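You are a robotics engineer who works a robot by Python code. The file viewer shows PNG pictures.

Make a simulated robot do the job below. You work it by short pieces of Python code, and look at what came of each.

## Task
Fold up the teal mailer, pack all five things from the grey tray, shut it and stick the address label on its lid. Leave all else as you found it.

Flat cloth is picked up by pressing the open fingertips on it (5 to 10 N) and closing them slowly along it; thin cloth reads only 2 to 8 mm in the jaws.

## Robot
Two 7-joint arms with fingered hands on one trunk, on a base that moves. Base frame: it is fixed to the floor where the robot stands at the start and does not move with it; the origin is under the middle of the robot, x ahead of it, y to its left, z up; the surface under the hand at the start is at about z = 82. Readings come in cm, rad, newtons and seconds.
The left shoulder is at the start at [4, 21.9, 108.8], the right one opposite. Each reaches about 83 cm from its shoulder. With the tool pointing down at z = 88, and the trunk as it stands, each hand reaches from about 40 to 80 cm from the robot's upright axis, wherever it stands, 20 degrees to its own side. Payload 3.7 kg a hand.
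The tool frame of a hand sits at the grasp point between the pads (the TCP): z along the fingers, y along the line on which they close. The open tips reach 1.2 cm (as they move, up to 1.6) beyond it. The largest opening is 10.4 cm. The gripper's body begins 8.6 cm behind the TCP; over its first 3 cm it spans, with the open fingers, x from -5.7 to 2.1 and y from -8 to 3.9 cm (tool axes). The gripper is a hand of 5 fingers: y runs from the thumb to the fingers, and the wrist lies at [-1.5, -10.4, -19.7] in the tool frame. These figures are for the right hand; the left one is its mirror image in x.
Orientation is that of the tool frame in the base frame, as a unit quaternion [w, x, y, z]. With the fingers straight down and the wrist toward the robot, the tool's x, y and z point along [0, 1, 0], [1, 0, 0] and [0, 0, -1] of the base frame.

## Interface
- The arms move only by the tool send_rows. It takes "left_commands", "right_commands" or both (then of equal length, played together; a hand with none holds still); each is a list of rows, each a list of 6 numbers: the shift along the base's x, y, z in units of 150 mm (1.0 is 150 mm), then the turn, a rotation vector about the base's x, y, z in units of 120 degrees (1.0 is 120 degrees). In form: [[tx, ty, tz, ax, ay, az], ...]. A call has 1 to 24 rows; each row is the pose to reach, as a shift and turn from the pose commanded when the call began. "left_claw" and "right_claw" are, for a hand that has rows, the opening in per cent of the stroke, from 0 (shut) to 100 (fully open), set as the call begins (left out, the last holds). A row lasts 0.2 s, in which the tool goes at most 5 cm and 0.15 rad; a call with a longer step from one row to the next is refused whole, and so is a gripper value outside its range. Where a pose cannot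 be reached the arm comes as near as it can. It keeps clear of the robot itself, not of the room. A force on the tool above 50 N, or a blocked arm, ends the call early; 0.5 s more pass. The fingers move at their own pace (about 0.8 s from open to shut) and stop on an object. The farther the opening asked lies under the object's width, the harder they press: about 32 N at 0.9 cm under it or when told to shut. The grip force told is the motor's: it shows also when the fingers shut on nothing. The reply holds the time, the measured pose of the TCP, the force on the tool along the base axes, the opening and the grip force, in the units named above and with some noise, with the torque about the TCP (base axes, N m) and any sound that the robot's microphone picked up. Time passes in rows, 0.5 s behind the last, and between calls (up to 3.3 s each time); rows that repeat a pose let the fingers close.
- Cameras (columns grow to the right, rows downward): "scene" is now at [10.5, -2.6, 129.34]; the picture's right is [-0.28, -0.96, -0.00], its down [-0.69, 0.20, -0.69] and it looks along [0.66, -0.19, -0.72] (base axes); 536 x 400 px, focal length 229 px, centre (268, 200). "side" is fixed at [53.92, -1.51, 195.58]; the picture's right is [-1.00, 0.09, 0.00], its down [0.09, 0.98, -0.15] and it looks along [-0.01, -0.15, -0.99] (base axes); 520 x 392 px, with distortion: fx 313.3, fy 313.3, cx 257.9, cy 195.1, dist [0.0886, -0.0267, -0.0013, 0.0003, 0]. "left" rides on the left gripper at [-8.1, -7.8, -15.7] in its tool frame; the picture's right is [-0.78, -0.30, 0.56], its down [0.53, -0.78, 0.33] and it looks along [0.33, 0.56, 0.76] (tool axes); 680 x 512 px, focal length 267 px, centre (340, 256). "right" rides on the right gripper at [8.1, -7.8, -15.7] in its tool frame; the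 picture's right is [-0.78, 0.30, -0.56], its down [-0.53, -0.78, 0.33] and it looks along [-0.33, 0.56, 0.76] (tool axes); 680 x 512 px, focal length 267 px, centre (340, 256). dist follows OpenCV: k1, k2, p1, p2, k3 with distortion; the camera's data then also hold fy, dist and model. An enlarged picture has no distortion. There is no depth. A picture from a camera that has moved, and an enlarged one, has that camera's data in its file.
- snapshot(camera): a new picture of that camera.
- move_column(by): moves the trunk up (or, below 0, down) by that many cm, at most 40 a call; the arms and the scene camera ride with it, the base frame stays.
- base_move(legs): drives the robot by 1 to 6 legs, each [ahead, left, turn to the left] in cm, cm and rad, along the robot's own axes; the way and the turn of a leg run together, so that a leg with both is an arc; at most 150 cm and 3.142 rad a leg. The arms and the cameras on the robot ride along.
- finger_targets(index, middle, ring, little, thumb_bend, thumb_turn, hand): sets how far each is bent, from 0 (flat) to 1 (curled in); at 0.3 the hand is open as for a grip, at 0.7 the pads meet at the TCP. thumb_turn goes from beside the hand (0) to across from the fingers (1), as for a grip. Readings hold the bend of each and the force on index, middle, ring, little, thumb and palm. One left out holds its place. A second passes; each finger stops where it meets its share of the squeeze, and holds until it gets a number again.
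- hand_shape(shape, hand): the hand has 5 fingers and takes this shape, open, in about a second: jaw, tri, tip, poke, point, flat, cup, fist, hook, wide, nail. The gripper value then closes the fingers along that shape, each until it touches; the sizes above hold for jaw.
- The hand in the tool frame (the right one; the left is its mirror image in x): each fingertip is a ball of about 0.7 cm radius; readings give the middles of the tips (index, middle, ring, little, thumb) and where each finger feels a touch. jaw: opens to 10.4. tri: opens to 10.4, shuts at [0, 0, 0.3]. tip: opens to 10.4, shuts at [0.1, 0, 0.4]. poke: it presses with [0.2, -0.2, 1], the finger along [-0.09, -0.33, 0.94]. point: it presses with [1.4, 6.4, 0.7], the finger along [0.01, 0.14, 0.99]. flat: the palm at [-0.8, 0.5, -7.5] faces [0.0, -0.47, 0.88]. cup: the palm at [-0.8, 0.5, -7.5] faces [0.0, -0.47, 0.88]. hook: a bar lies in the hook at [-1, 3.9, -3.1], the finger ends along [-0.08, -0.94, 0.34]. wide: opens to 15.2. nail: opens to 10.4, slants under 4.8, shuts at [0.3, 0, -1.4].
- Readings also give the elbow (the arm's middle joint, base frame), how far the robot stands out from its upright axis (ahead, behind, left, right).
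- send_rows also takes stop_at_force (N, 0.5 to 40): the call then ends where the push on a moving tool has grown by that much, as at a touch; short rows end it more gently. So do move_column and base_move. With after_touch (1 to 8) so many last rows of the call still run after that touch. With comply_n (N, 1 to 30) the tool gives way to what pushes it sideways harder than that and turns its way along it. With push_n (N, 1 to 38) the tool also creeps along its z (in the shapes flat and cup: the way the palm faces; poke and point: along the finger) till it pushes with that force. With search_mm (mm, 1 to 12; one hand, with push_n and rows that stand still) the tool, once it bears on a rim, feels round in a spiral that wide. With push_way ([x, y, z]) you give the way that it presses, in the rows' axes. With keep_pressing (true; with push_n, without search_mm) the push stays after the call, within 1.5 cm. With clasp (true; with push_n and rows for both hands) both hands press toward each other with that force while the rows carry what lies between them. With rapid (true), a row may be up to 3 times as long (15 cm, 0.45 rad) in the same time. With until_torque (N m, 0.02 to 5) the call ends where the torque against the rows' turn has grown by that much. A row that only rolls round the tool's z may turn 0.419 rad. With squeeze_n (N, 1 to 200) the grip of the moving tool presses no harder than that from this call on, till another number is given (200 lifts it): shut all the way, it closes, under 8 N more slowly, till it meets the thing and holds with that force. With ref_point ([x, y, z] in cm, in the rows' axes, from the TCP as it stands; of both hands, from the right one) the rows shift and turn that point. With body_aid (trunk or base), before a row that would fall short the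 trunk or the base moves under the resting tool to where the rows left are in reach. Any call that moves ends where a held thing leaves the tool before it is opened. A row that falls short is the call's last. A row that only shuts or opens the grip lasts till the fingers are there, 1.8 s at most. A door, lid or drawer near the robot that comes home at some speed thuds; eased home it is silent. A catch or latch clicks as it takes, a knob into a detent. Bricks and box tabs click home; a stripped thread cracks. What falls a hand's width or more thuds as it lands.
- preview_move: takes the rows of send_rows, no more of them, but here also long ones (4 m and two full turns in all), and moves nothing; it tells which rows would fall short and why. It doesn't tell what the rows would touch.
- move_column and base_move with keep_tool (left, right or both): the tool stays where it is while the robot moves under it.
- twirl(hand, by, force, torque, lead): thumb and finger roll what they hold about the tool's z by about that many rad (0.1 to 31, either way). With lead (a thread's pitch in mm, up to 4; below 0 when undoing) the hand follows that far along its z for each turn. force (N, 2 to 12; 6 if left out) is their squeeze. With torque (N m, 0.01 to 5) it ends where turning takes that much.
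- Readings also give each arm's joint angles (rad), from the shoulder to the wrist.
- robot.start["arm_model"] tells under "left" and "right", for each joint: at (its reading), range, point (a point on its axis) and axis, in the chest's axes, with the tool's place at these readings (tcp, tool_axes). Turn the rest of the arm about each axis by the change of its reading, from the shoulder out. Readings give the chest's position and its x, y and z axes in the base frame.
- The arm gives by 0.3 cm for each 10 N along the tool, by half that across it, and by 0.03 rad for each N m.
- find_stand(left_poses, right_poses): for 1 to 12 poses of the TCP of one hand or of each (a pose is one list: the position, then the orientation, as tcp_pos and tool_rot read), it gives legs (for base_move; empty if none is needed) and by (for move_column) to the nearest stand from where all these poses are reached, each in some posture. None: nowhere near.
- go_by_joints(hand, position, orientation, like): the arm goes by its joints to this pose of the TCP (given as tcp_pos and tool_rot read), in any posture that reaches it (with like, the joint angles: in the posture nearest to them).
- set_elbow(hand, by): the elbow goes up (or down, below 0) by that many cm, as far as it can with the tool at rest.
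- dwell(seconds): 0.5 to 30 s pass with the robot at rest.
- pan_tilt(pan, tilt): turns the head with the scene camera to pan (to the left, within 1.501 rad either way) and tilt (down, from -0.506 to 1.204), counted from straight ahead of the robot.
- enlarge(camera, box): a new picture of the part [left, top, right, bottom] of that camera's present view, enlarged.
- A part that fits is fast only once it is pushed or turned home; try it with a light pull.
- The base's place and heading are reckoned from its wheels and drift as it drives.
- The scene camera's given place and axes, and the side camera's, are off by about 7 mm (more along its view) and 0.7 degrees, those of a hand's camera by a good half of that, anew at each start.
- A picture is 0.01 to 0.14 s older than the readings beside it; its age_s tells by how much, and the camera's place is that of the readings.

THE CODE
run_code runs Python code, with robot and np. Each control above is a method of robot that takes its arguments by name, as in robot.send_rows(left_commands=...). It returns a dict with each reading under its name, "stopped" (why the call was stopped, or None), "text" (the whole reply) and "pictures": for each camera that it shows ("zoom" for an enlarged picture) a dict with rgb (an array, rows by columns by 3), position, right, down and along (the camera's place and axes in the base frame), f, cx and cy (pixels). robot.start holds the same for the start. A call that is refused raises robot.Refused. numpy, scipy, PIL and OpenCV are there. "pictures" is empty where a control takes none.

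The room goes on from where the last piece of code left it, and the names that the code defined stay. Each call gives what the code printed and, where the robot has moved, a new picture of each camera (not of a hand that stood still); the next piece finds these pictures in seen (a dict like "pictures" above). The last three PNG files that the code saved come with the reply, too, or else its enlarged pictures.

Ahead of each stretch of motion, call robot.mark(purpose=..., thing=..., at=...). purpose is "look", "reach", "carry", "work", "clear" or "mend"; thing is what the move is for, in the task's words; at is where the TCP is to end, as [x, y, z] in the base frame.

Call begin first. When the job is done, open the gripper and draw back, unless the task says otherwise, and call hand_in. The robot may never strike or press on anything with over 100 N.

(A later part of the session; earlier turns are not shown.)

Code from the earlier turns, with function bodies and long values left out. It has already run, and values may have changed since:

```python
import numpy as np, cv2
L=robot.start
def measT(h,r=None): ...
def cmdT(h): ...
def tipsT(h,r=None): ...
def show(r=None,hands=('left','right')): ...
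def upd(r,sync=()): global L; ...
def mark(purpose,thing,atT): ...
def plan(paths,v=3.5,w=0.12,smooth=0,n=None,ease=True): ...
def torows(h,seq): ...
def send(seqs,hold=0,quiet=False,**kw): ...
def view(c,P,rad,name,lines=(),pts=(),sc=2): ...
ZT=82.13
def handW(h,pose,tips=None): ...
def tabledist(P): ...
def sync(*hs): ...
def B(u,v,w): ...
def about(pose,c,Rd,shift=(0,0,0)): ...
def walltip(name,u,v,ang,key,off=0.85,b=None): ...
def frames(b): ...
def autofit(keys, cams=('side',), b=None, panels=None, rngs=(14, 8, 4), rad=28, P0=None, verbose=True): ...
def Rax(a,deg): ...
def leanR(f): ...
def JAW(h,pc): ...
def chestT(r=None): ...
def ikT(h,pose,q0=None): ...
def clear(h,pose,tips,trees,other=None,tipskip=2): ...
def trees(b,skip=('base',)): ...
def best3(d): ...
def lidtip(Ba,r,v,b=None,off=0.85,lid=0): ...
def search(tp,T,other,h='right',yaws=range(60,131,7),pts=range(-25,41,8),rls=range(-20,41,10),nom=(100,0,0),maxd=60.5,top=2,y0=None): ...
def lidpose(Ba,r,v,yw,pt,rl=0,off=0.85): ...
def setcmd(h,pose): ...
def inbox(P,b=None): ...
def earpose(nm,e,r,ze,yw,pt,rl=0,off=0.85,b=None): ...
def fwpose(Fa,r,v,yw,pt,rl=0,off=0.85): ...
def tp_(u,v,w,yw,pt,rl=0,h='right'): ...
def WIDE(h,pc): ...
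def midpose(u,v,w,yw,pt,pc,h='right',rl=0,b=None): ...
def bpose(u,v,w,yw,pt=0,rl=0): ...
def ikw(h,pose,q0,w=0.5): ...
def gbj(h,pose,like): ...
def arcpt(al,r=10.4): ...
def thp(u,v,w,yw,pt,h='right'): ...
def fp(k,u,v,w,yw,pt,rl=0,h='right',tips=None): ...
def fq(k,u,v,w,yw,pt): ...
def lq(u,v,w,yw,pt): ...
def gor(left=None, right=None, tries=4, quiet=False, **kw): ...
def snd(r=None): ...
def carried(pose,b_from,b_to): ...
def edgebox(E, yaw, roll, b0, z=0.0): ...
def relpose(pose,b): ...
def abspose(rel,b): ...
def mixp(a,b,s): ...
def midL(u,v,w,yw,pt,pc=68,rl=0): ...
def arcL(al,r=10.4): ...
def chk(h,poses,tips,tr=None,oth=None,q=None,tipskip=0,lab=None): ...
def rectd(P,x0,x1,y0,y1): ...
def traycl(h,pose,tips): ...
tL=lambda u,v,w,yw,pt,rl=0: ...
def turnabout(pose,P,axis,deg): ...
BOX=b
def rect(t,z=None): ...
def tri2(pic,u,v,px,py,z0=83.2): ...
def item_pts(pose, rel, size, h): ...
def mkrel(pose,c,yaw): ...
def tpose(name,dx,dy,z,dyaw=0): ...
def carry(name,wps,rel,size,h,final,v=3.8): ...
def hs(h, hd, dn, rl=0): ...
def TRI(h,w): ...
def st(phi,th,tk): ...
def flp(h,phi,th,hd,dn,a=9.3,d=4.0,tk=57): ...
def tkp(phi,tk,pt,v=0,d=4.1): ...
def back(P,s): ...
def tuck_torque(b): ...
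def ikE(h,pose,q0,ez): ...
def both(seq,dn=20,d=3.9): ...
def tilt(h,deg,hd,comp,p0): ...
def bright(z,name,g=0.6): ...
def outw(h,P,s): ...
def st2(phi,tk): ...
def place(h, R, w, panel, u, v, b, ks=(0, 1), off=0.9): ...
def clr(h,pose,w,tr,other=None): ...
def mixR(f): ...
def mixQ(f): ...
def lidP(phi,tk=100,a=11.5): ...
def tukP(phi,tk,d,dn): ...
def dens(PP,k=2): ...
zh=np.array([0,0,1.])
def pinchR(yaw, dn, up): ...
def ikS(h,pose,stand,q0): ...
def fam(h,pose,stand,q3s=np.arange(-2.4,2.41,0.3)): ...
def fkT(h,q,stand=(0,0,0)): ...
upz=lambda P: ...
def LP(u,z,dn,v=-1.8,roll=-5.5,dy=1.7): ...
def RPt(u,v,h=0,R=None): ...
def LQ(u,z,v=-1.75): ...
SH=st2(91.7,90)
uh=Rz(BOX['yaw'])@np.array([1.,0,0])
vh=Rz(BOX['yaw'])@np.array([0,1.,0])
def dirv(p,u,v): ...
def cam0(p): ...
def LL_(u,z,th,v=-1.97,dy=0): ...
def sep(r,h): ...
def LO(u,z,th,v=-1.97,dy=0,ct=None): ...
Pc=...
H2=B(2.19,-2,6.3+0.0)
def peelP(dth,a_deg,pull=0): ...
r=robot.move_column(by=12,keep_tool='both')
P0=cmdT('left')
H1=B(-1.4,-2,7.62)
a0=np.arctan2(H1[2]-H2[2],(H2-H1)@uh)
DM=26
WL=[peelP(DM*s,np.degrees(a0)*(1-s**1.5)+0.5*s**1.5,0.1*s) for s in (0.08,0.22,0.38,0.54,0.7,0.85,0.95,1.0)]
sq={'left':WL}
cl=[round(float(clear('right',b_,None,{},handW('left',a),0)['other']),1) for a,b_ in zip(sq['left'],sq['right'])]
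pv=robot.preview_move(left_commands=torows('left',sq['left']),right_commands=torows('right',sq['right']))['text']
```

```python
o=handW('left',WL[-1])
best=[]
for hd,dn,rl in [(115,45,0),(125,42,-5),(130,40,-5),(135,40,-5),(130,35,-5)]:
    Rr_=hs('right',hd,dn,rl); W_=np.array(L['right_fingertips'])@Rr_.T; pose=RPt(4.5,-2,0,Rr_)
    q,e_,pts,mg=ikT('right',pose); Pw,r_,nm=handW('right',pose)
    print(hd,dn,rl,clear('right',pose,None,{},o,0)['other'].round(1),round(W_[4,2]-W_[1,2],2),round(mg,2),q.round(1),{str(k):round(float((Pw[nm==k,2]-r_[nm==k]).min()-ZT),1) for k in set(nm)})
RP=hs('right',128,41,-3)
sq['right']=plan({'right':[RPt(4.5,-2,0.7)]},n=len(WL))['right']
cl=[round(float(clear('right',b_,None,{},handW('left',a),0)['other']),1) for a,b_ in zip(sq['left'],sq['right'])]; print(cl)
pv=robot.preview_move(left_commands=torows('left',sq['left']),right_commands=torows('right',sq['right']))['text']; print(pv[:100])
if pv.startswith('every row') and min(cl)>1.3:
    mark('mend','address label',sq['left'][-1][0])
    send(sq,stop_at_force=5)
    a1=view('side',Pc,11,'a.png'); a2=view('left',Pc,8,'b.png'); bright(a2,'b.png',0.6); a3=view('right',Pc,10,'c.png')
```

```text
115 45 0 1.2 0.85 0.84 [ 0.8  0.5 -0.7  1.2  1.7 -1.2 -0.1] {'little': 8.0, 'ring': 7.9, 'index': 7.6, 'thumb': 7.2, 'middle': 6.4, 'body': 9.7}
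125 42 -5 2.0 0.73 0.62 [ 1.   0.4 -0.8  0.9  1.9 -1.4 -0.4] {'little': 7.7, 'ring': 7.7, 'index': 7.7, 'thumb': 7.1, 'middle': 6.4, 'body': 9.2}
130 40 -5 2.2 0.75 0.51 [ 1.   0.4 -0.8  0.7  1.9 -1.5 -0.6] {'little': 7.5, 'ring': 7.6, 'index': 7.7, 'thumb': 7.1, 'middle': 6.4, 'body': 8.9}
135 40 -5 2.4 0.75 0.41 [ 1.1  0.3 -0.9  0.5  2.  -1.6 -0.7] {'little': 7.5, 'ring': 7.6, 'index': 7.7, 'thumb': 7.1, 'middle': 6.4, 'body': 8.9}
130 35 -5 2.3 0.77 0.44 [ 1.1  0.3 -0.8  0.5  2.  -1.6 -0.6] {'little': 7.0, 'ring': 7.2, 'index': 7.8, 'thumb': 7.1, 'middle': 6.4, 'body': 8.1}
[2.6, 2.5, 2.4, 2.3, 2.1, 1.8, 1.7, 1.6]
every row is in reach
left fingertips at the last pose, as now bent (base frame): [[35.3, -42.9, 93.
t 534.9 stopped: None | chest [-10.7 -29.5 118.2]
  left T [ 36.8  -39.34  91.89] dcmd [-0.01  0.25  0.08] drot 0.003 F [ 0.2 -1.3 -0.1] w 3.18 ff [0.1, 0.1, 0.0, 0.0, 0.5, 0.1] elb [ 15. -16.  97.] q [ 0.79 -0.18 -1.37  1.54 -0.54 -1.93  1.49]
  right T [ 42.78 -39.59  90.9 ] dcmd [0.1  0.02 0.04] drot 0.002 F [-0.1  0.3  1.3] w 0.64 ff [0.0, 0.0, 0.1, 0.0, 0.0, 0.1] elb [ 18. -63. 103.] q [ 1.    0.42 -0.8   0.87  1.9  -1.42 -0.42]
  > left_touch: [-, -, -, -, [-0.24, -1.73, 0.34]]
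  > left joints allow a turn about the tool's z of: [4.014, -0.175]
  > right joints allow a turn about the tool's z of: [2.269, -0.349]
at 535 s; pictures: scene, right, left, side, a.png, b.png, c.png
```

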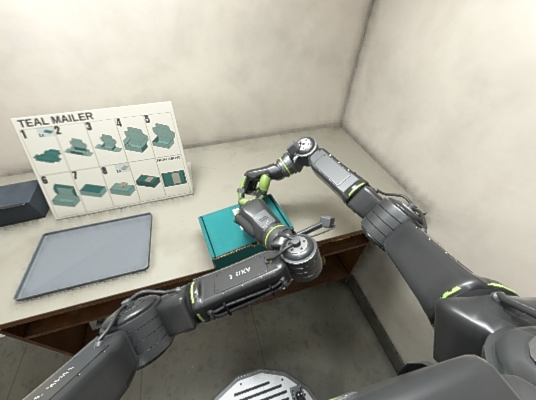

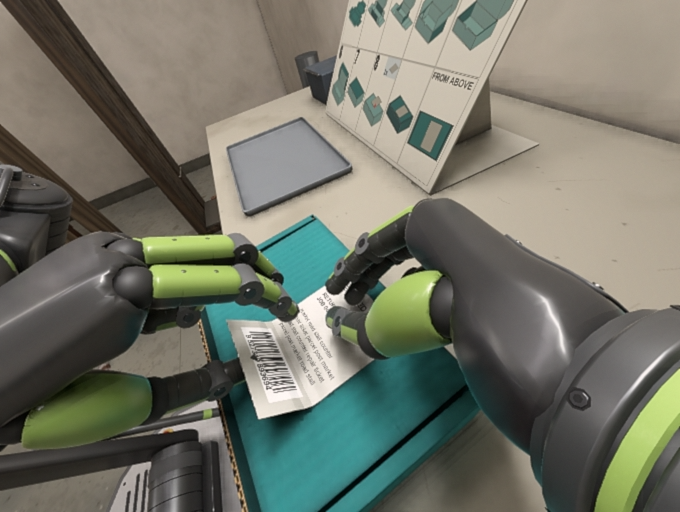

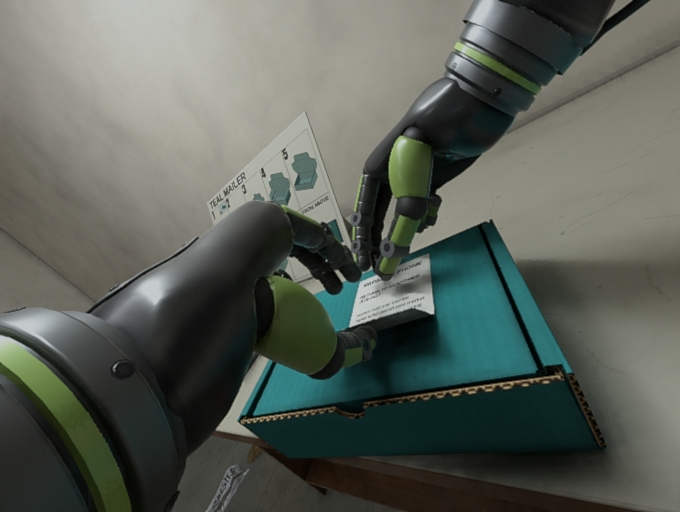

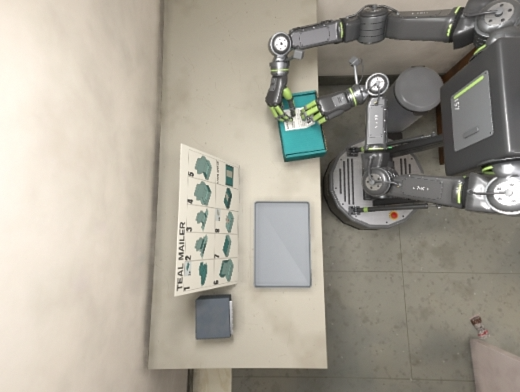

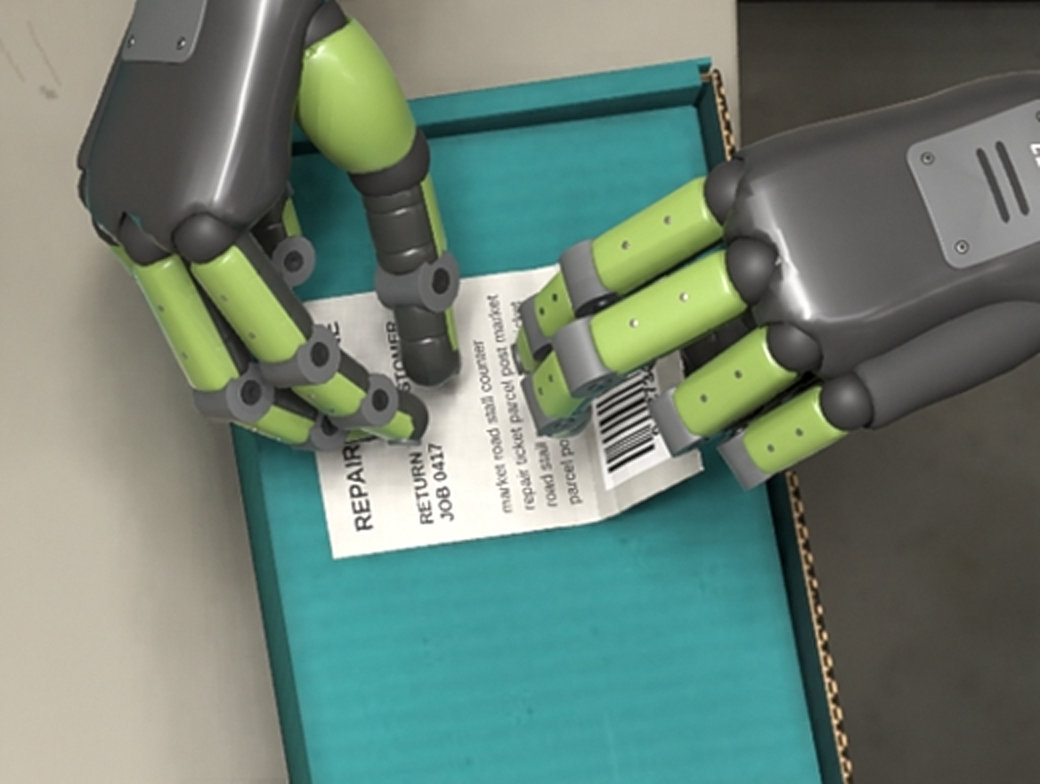

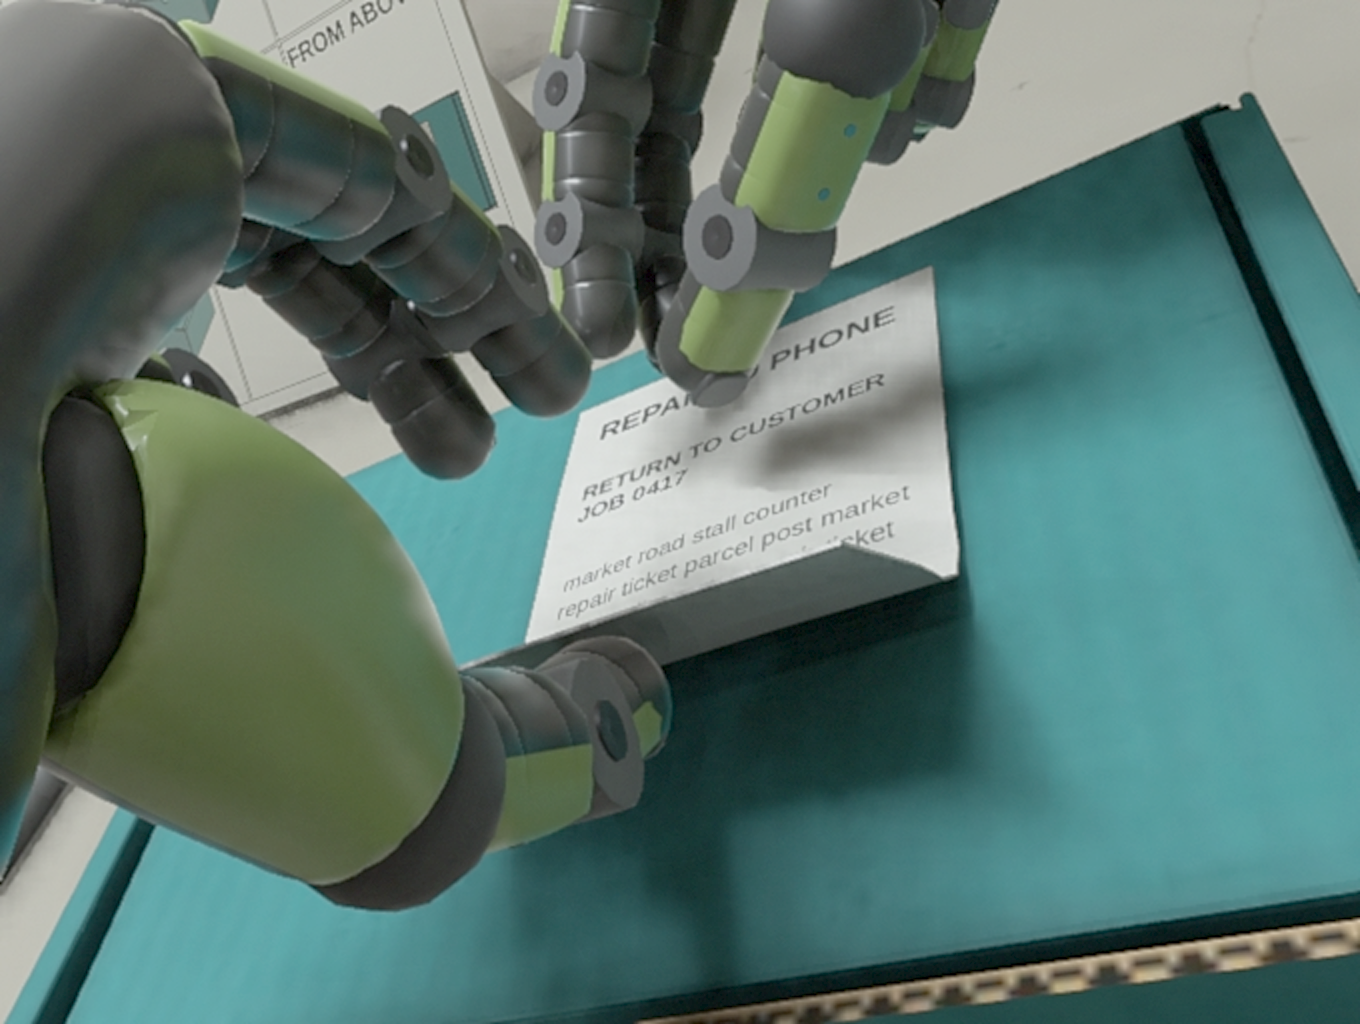

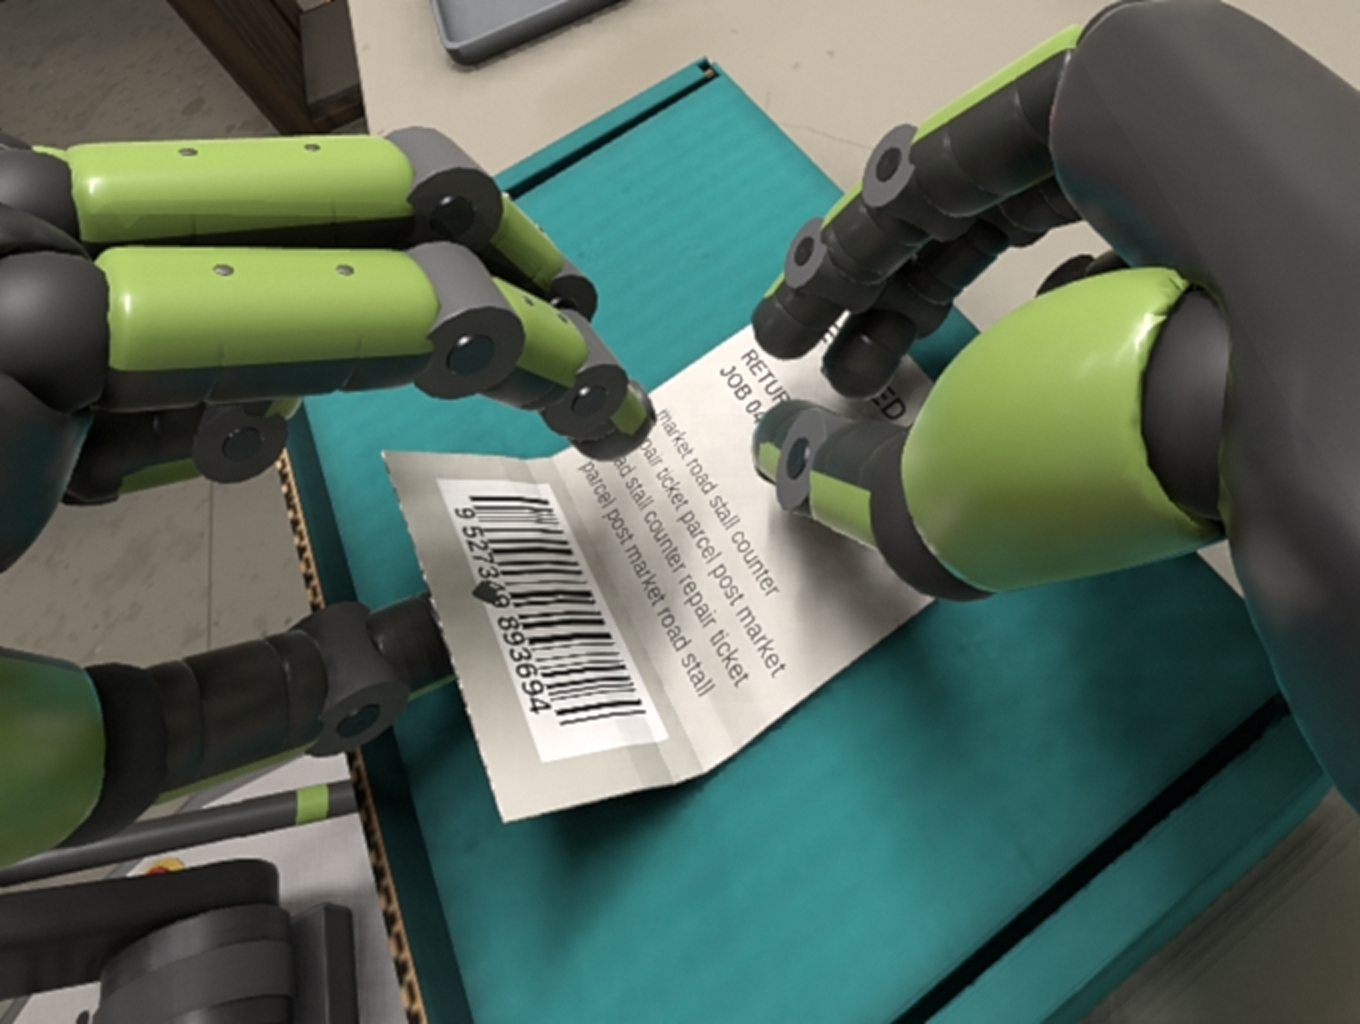

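```python
pr,Rr_=cmdT('right')
mark('work','address label',RPt(4.3,-2,0)[0])
send({'right':[(pr-uh*0.3,Rr_)]*8},push_n=10,push_way=[0,0,-1],keep_pressing=True)
print('right tip',inbox(tipsT('right')[1]).round(2))
pl,Rl_=cmdT('left')
steps=[(0.15,0.1),(0.35,0.2),(0.55,0.3),(0.75,0.38),(0.95,0.45),(1.15,0.5),(1.35,0.5),(1.55,0.5)]
WL=[(pl-uh*a-zh*b_,Rl_) for a,b_ in steps]
print([round(float(min(clear('left',a,None,trees(SH),None,0).values())),1) for a in WL])
mark('clear','address label',WL[-1][0])
send({'left':WL},stop_at_force=6); print(L.get('heard'),L['text'].count('still pressing'))
a1=view('side',Pc,11,'a.png'); a2=view('left',Pc,8,'b.png'); bright(a2,'b.png',0.6); a3=view('right',Pc,10,'c.png')
```

```text
t 537.0 stopped: None | chest [-11.  -29.5 118.3]
  left T [ 36.76 -39.42  91.99] dcmd [-0.05  0.17  0.18] drot 0.002 F [-0.8  0.6 -0.1] w 3.12 ff [0.0, 0.0, 0.1, 0.0, 0.4, 0.1] elb [ 15. -15.  97.] q [ 0.79 -0.18 -1.37  1.54 -0.54 -1.92  1.49]
  right T [ 42.37 -39.58  90.1 ] dcmd [0. 0. 0.] drot 0.000 F [-0.7  0.2 12.5] w 0.56 ff [0.0, 12.1, 0.1, 0.0, 0.1, 0.1] elb [ 18. -63. 103.] q [ 0.99  0.42 -0.79  0.85  1.9  -1.42 -0.44]
  > left_touch: [-, -, -, -, [-0.15, -1.75, 0.19]]
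  > right_touch: [-, [-1.21, 0.76, 1.09], -, -, -]
  > right joints allow a turn about the tool's z of: [2.269, -0.349]
right tip [ 4.14 -2.1   7.07]
[1.3, 1.2, 1.1, 1.1, 1.0, 1.0, 1.0, 0.9]
t 539.0 stopped: None | chest [-11.1 -29.4 118.1]
  left T [ 35.24 -39.56  91.65] dcmd [-0.04  0.27  0.34] drot 0.002 F [-0.9 -0.4  0.4] w 3.14 ff [0.0, 0.0, 0.0, 0.1, 0.0, 0.0] elb [ 16. -15.  98.] q [ 0.82 -0.18 -1.44  1.57 -0.48 -1.99  1.55]
  right T [ 42.42 -39.66  90.22] dcmd [ 0.05 -0.08  0.12] drot 0.003 F [-0.7 -1.1  9.9] w 0.57 ff [0.0, 10.4, 0.1, 0.0, 0.0, 0.0] elb [ 18. -63. 103.] q [ 0.99  0.42 -0.79  0.86  1.9  -1.42 -0.44]
  > right_touch: [-, [-1.27, 0.8, 1.16], -, -, -]
  > left joints allow a turn about the tool's z of: [4.014, -0.175]
None 1
at 539 s; pictures: scene, right, left, side, a.png, b.png, c.png
```

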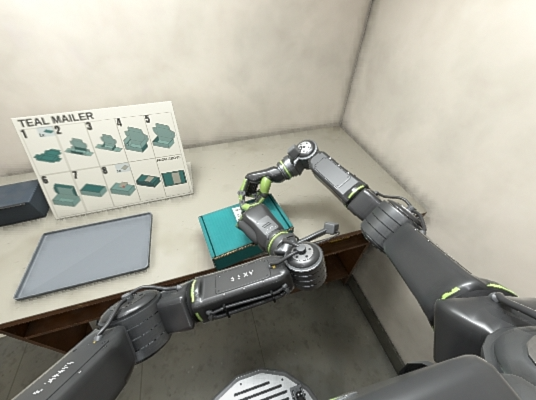

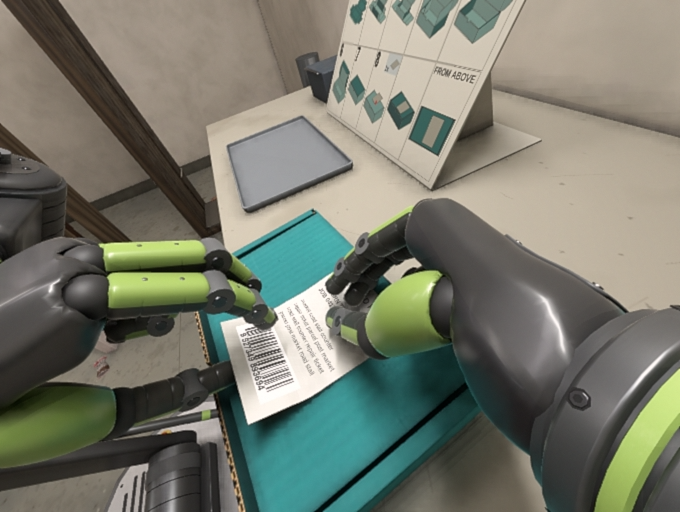

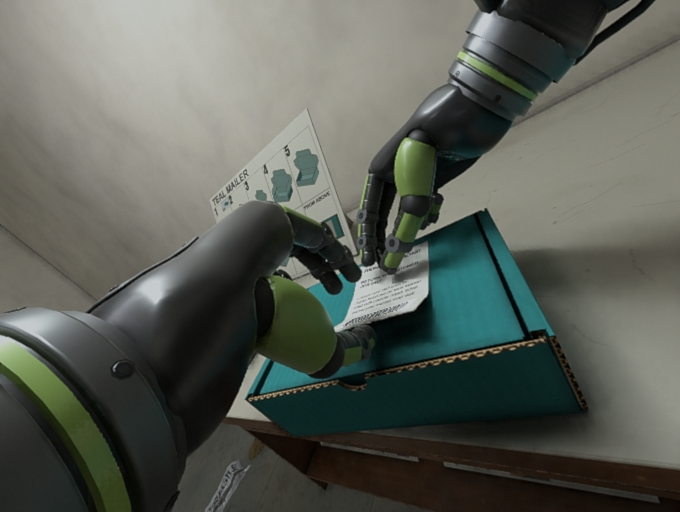

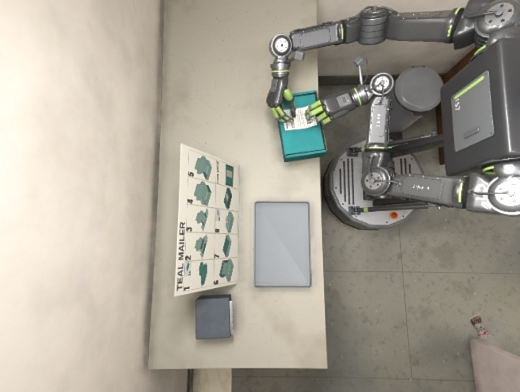

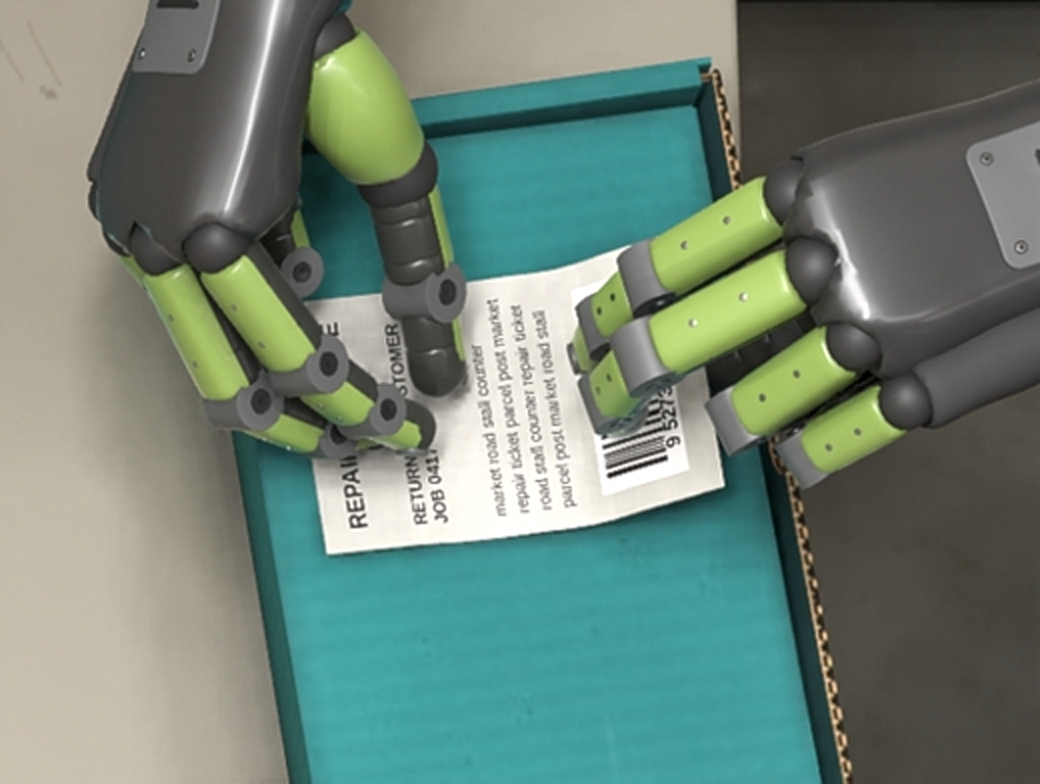

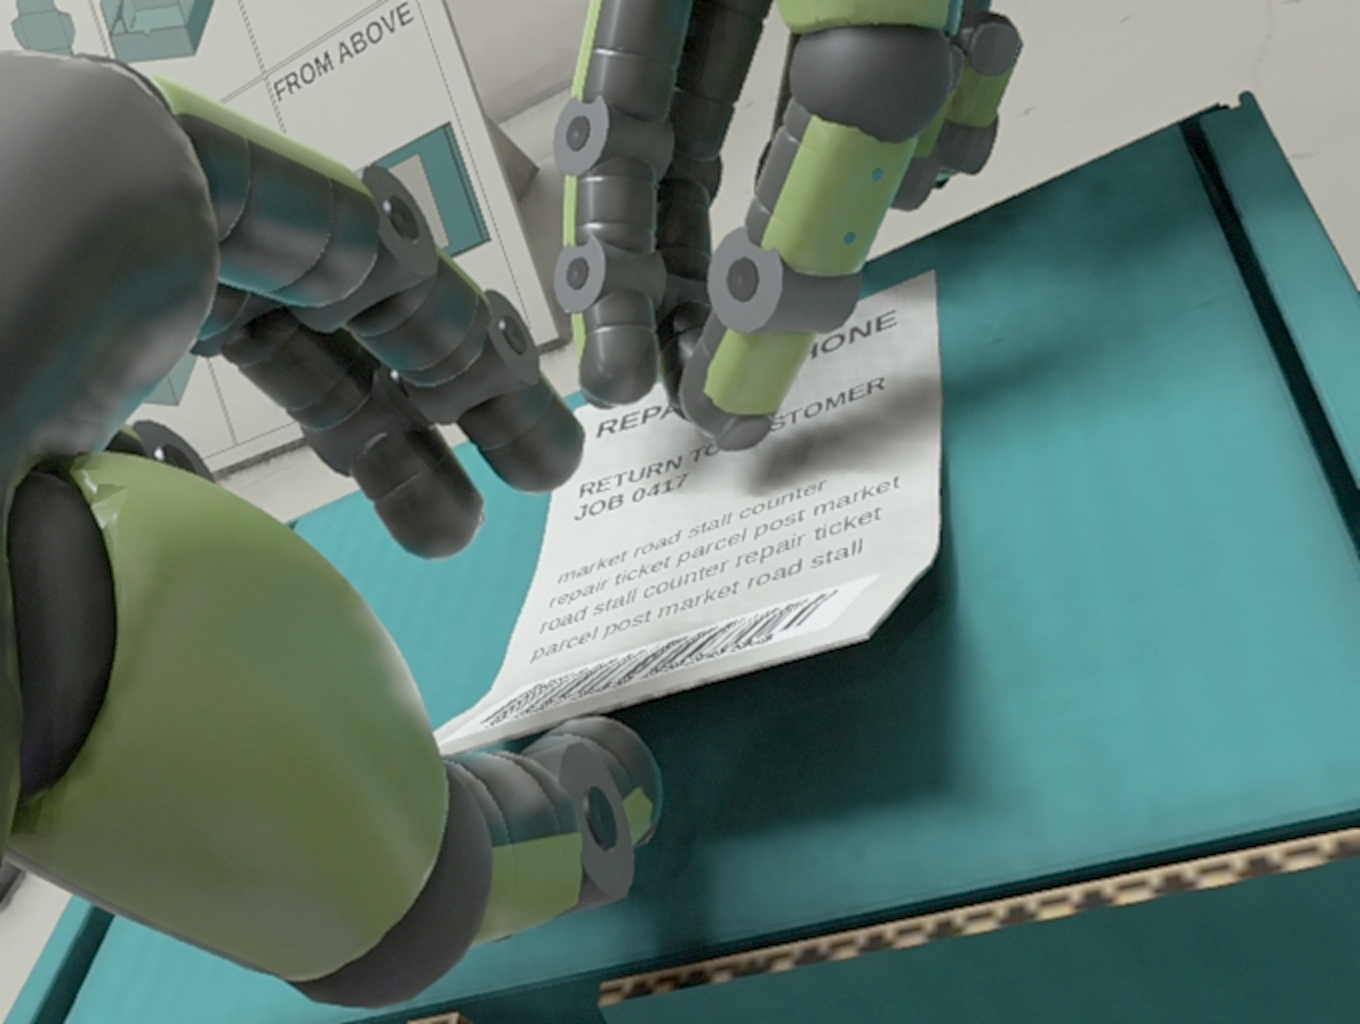

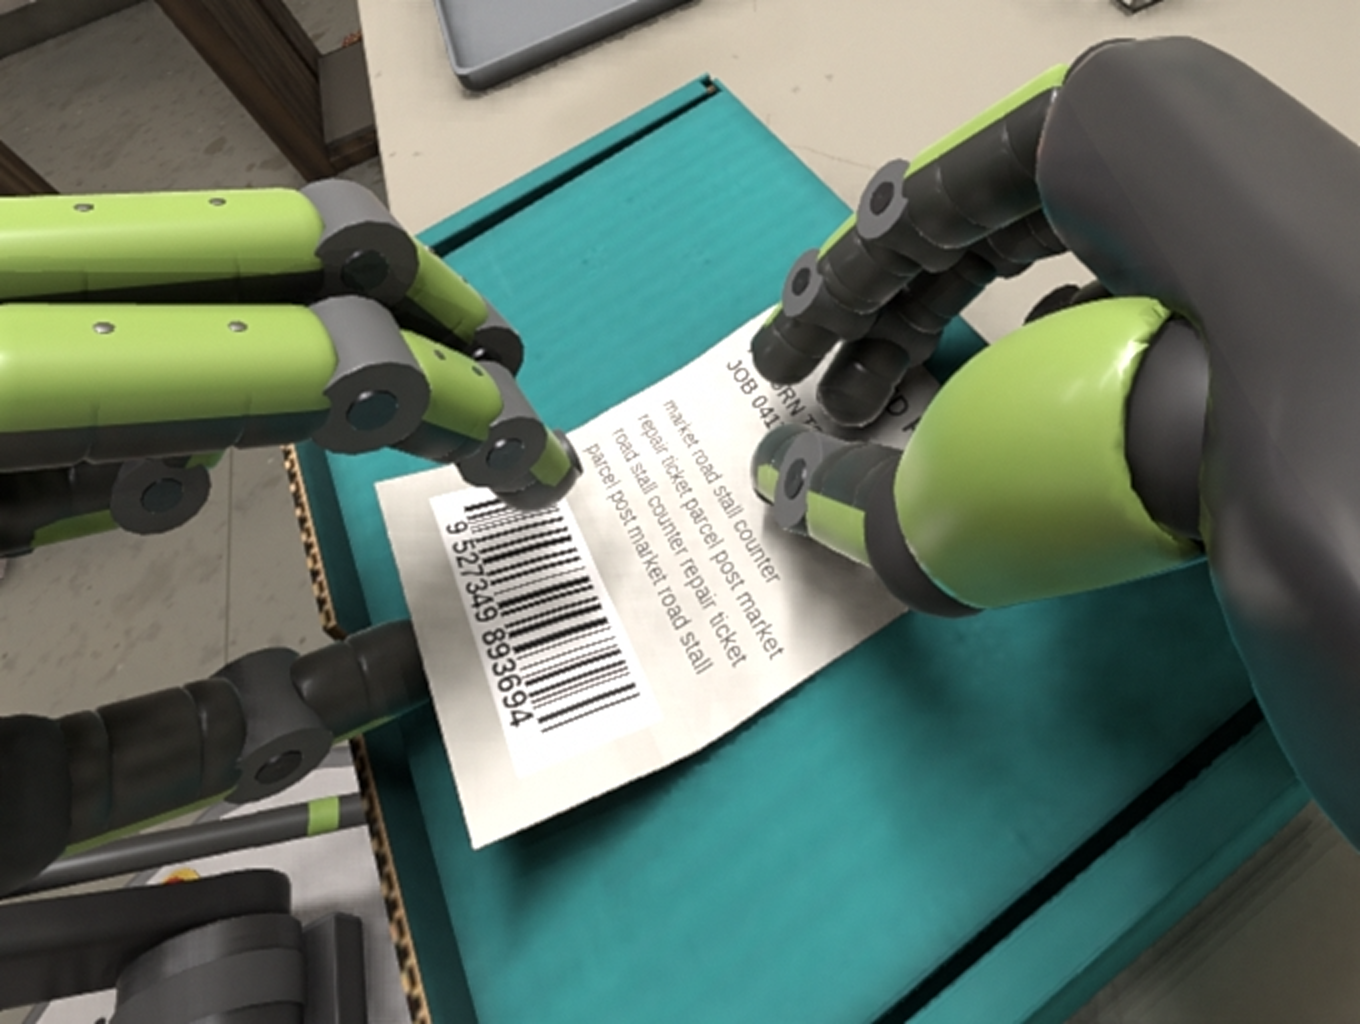

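```python
pl,Rl_=cmdT('left')
RPU=pinchR(BOX['yaw']-18,24,False); tpu=np.array([0,0.8,0.4])
def PU(u,v=3.0,z=4.3): return (B(u,v,z)-RPU@tpu,RPU)
tls=TRI('left',0.4)
WAIT=PU(-10.0,4.0)
W=[(pl-uh*1.2+zh*0.15,Rl_),(pl-uh*3.0+vh*0.6+zh*0.9,mixp((pl,Rl_),WAIT,0.1)[1]),(pl-uh*6.3+vh*3.5+zh*0.3,mixp((pl,Rl_),WAIT,0.55)[1]),WAIT]
sq=plan({'left':W},v=1.6,w=0.1,smooth=1); print(len(sq['left']))
oR=handW('right',measT('right')); q=None
for i,p in enumerate(sq['left']):
    q,e_,pts,mg=ikT('left',p,q); c=clear('left',p,None,trees(SH),oR,0); print(i,inbox(p[0]).round(1),'e%.2f mg%.2f'%(e_,mg),best3(c))
for u in (-8,-6,-4): print(u,best3(clear('left',PU(u),TRI('left',3.1),{},None,0)),best3(clear('left',PU(u),tls,{},None,0)))
print(robot.preview_move(left_commands=torows('left',sq['left']+[PU(-4)]))['text'].split('\n')[0])
RS=hs('right',112,45,0)
for v in (-4.3,-2,0.3): print(v,clear('right',RPt(-4.8,v,0,RS),None,{},handW('left',WAIT),0), clear('right',RPt(-4.8,v,0,RP),None,{},handW('left',WAIT),0))
```

```text
11
0 [-4.7 -1.6  9.2] e0.01 mg0.11 F 0.8, tuck 1.1, lid 1.1
1 [-6.  -1.3  9.6] e0.01 mg0.12 F 1.1, tuck 1.7, lid 1.7
2 [-7.3 -0.7  9.9] e0.01 mg0.16 F 1.8, lid 2.6, tuck 2.6
3 [-8.2  0.1  9.8] e0.00 mg0.22 F 2.2, tuck 3.0, lid 3.0
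4 [-9.1  0.9  9.6] e0.00 mg0.28 F 2.8, lid 3.6, tuck 3.6
5 [-9.9  1.7  9.4] e0.00 mg0.35 F 3.4, tuck 4.2, lid 4.2
6 [-10.3   2.3   8.3] e0.00 mg0.42 F 3.1, lid 3.8, tuck 3.8
7 [-10.4   2.9   7. ] e0.00 mg0.49 F 2.1, lid 2.8, tuck 2.8
8 [-10.5   3.4   5.6] e0.00 mg0.55 F 1.3, tuck 2.2, lid 2.2
9 [-10.6   4.    4.2] e0.00 mg0.60 F 1.2, tuck 2.0, lid 2.0
10 [-10.7   4.2   3.6] e0.00 mg0.63 F 1.3, tuck 2.1, lid 2.1
-8 table 1.8 table 2.3
-6 table 0.6 table 1.5
-4 table 0.2 table 1.2
every row is in reach
-4.3 {'table': np.float64(6.067580109910409), 'other': np.float64(6.340740602513997)} {'table': np.float64(6.060727685632372), 'other': np.float64(6.436434451926422)}
-2 {'table': np.float64(6.067580109910409), 'other': np.float64(4.647574613356097)} {'table': np.float64(6.060727685632372), 'other': np.float64(4.7430170755959296)}
0.3 {'table': np.float64(6.067580109910409), 'other': np.float64(2.892767689902332)} {'table': np.float64(6.060727685632372), 'other': np.float64(3.4861627115118523)}
at 539 s; pictures: scene, side
```

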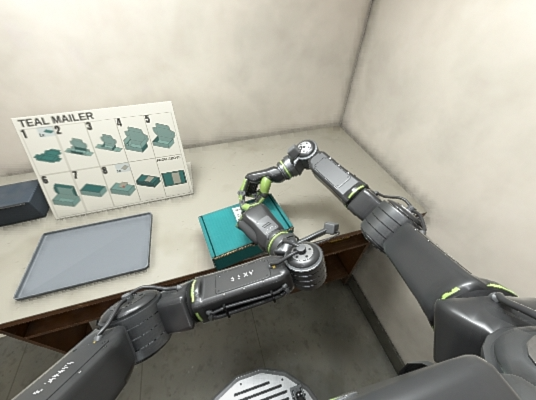

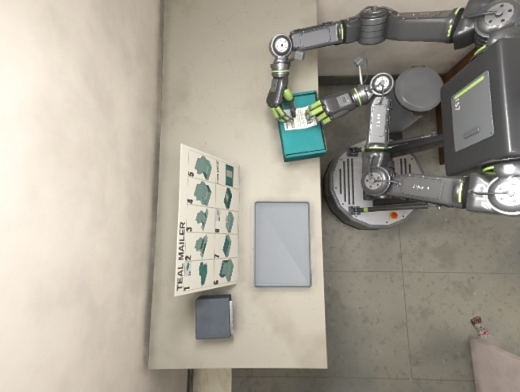

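```python
mark('clear','address label',WAIT[0])
send(sq); print(L['text'].count('still pressing'))
a1=view('side',Pc,11,'a.png'); a3=view('right',Pc,10,'c.png')
```

```text
t 542.4 stopped: None | chest [-11.  -29.4 117.9]
  left T [ 27.75 -35.05  86.02] dcmd [0.05 0.06 0.16] drot 0.003 F [-0.7  0.   0.1] w 3.14 ff [0.1, 0.1, 0.0, 0.0, 0.1, 0.1] elb [ 9. -2. 91.] q [ 0.55  0.25 -1.78  1.74 -1.31 -1.59  1.74]
  right T [ 42.41 -39.65  90.22] dcmd [ 0.04 -0.07  0.12] drot 0.002 F [-1.  -0.8  9.8] w 0.58 ff [0.0, 10.4, 0.0, 0.0, 0.1, 0.0] elb [ 18. -63. 103.] q [ 0.99  0.42 -0.79  0.86  1.9  -1.42 -0.44]
  > right_touch: [-, [-1.32, 0.84, 1.21], -, -, -]
  > left joints allow a turn about the tool's z of: [2.967, -1.396]
1
at 542 s; pictures: scene, left, side, a.png, c.png
```

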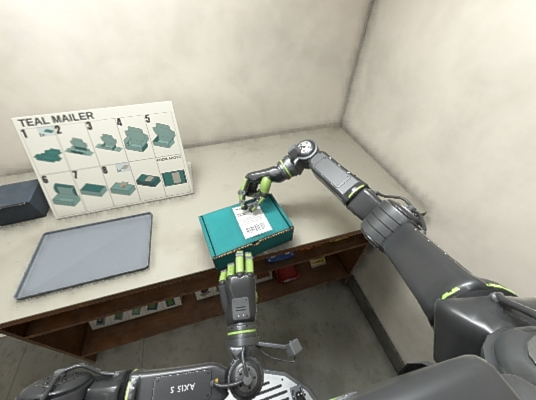

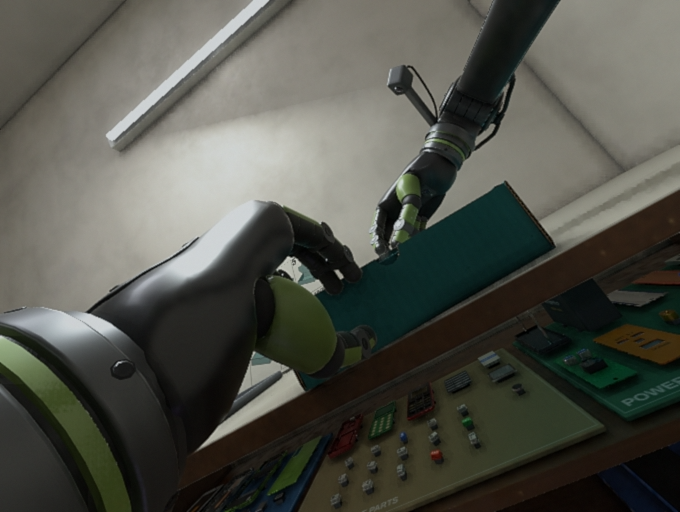

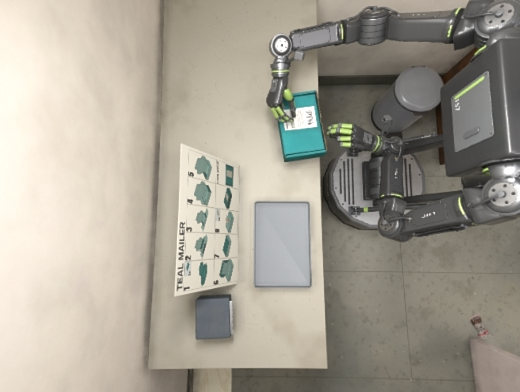

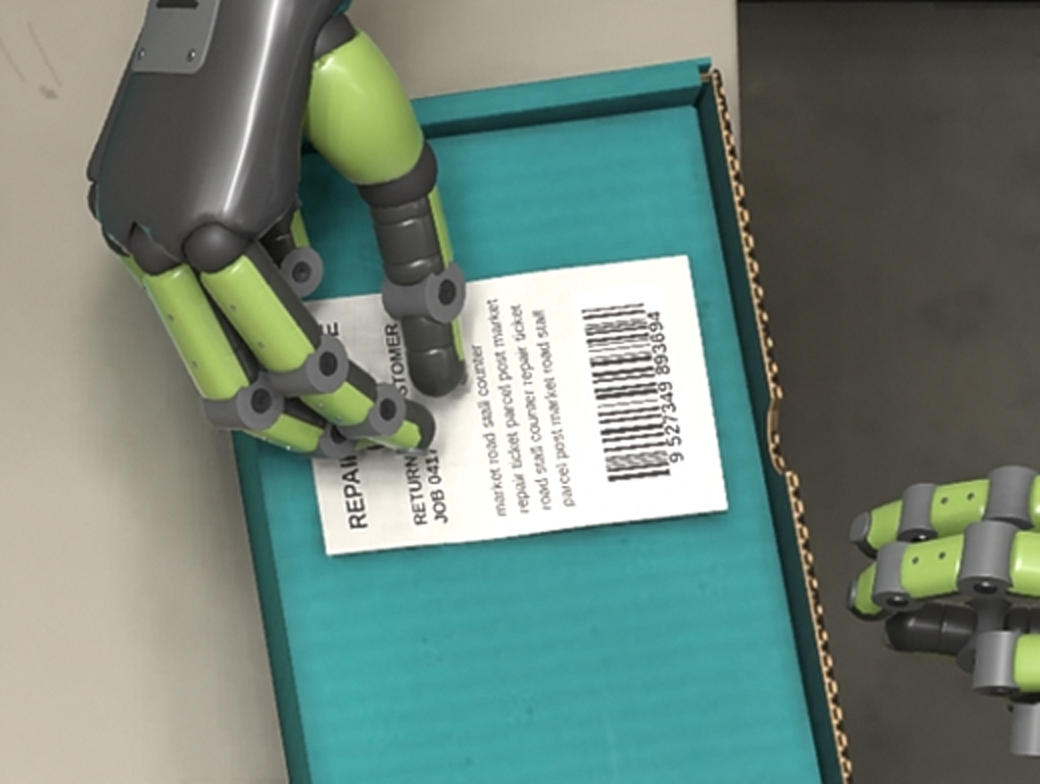

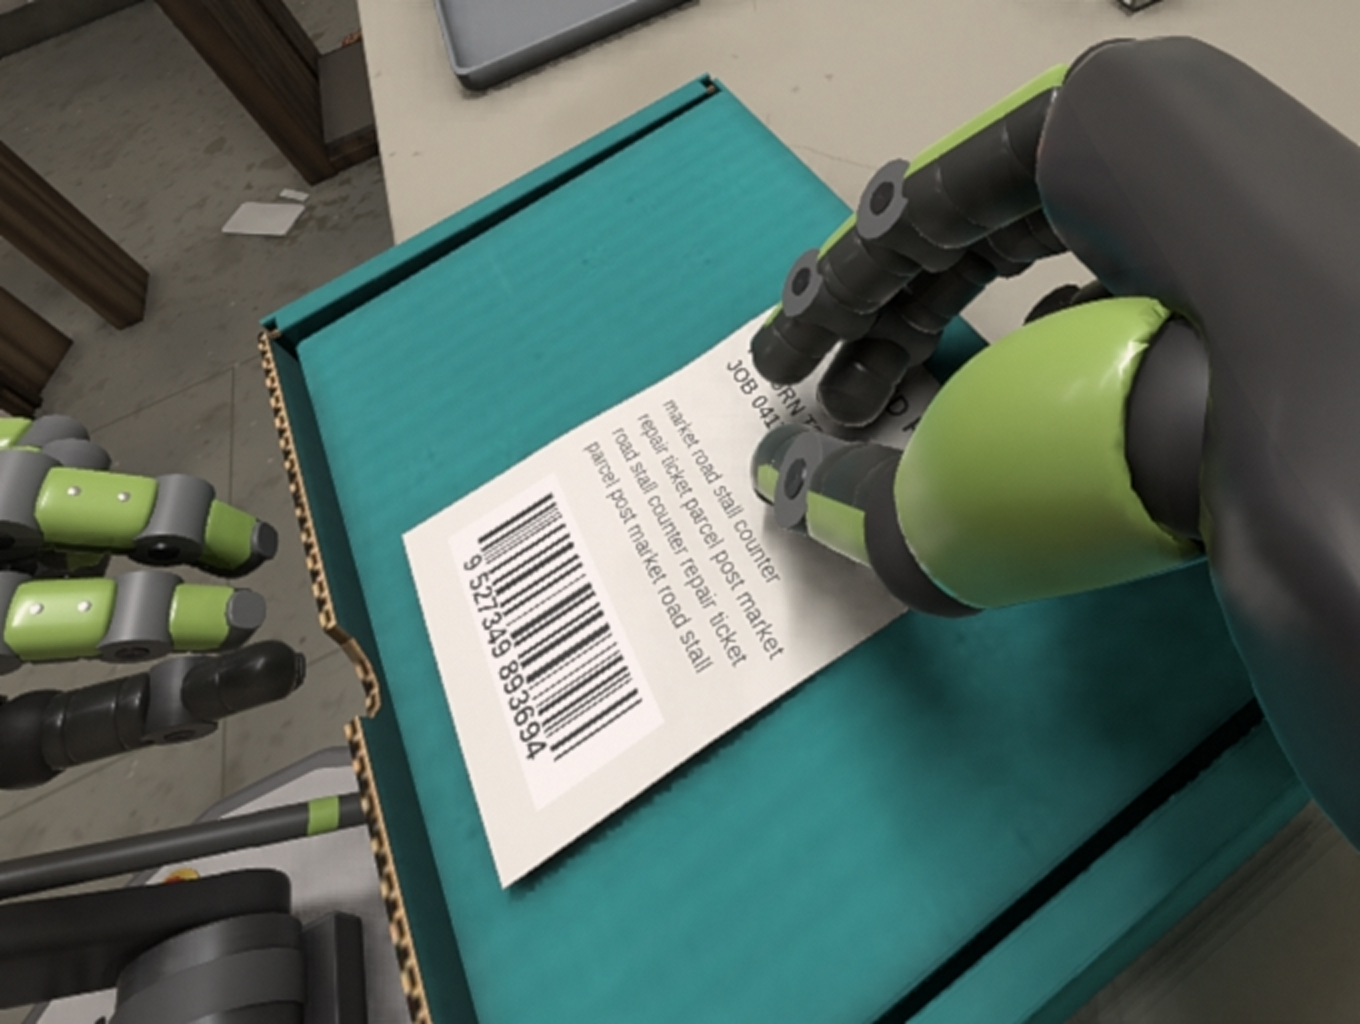

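```python
sync('right'); pr,Rr_=cmdT('right'); t0=inbox(tipsT('right')[1]); print(t0.round(2))
def RB(u,v): return (pr+uh*(u-t0[0])+vh*(v-t0[1])+zh*((u-t0[0])*0.45/13.9),Rr_)
rows=[RB(u,-2.1) for u in (3.8,3.0,2.0,1.0,0.2,-0.6,-1.6,-2.6,-3.5,-4.2,-4.5)]
print(robot.preview_move(right_commands=torows('right',rows+[RB(-4.5,0.3),RB(5,0.3),RB(5,-4.6),RB(-4.5,-4.6)]))['text'].split('\n')[0])
mark('work','address label',rows[-1][0])
send({'right':rows},push_n=7,push_way=[0,0,-1],keep_pressing=True)
print('right tip',inbox(tipsT('right')[1]).round(2),L.get('heard'))
a1=view('side',Pc,11,'a.png'); a3=view('right',Pc,10,'c.png')
```

```text
[ 4.17 -2.1   7.09]
every row is in reach
t 545.1 stopped: None | chest [-10.9 -29.4 117.9]
  left T [ 27.64 -35.14  86.01] dcmd [-0.06 -0.03  0.15] drot 0.006 F [-2.  -1.2 -0.7] w 3.07 ff [0.1, 1.8, 0.0, 0.1, 0.1, 0.0] elb [ 9. -2. 91.] q [ 0.55  0.25 -1.78  1.74 -1.31 -1.59  1.74]
  right T [ 33.87 -40.99  89.9 ] dcmd [0. 0. 0.] drot 0.000 F [2.4 0.  6.8] w 0.59 ff [0.1, 7.2, 0.0, 0.0, 0.0, 0.0] elb [ 11. -70. 100.] q [ 0.74  0.66 -0.73  1.4   1.91 -1.3  -0.25]
  > left_touch: [-, [1.33, 2.76, 0.94], -, -, -]
  > right_touch: [-, [-1.33, 0.77, 1.12], -, -, -]
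  > right joints allow a turn about the tool's z of: [2.967, -1.047]
right tip [-4.47 -2.22  6.85] None
at 545 s; pictures: scene, right, side, a.png, c.png
```

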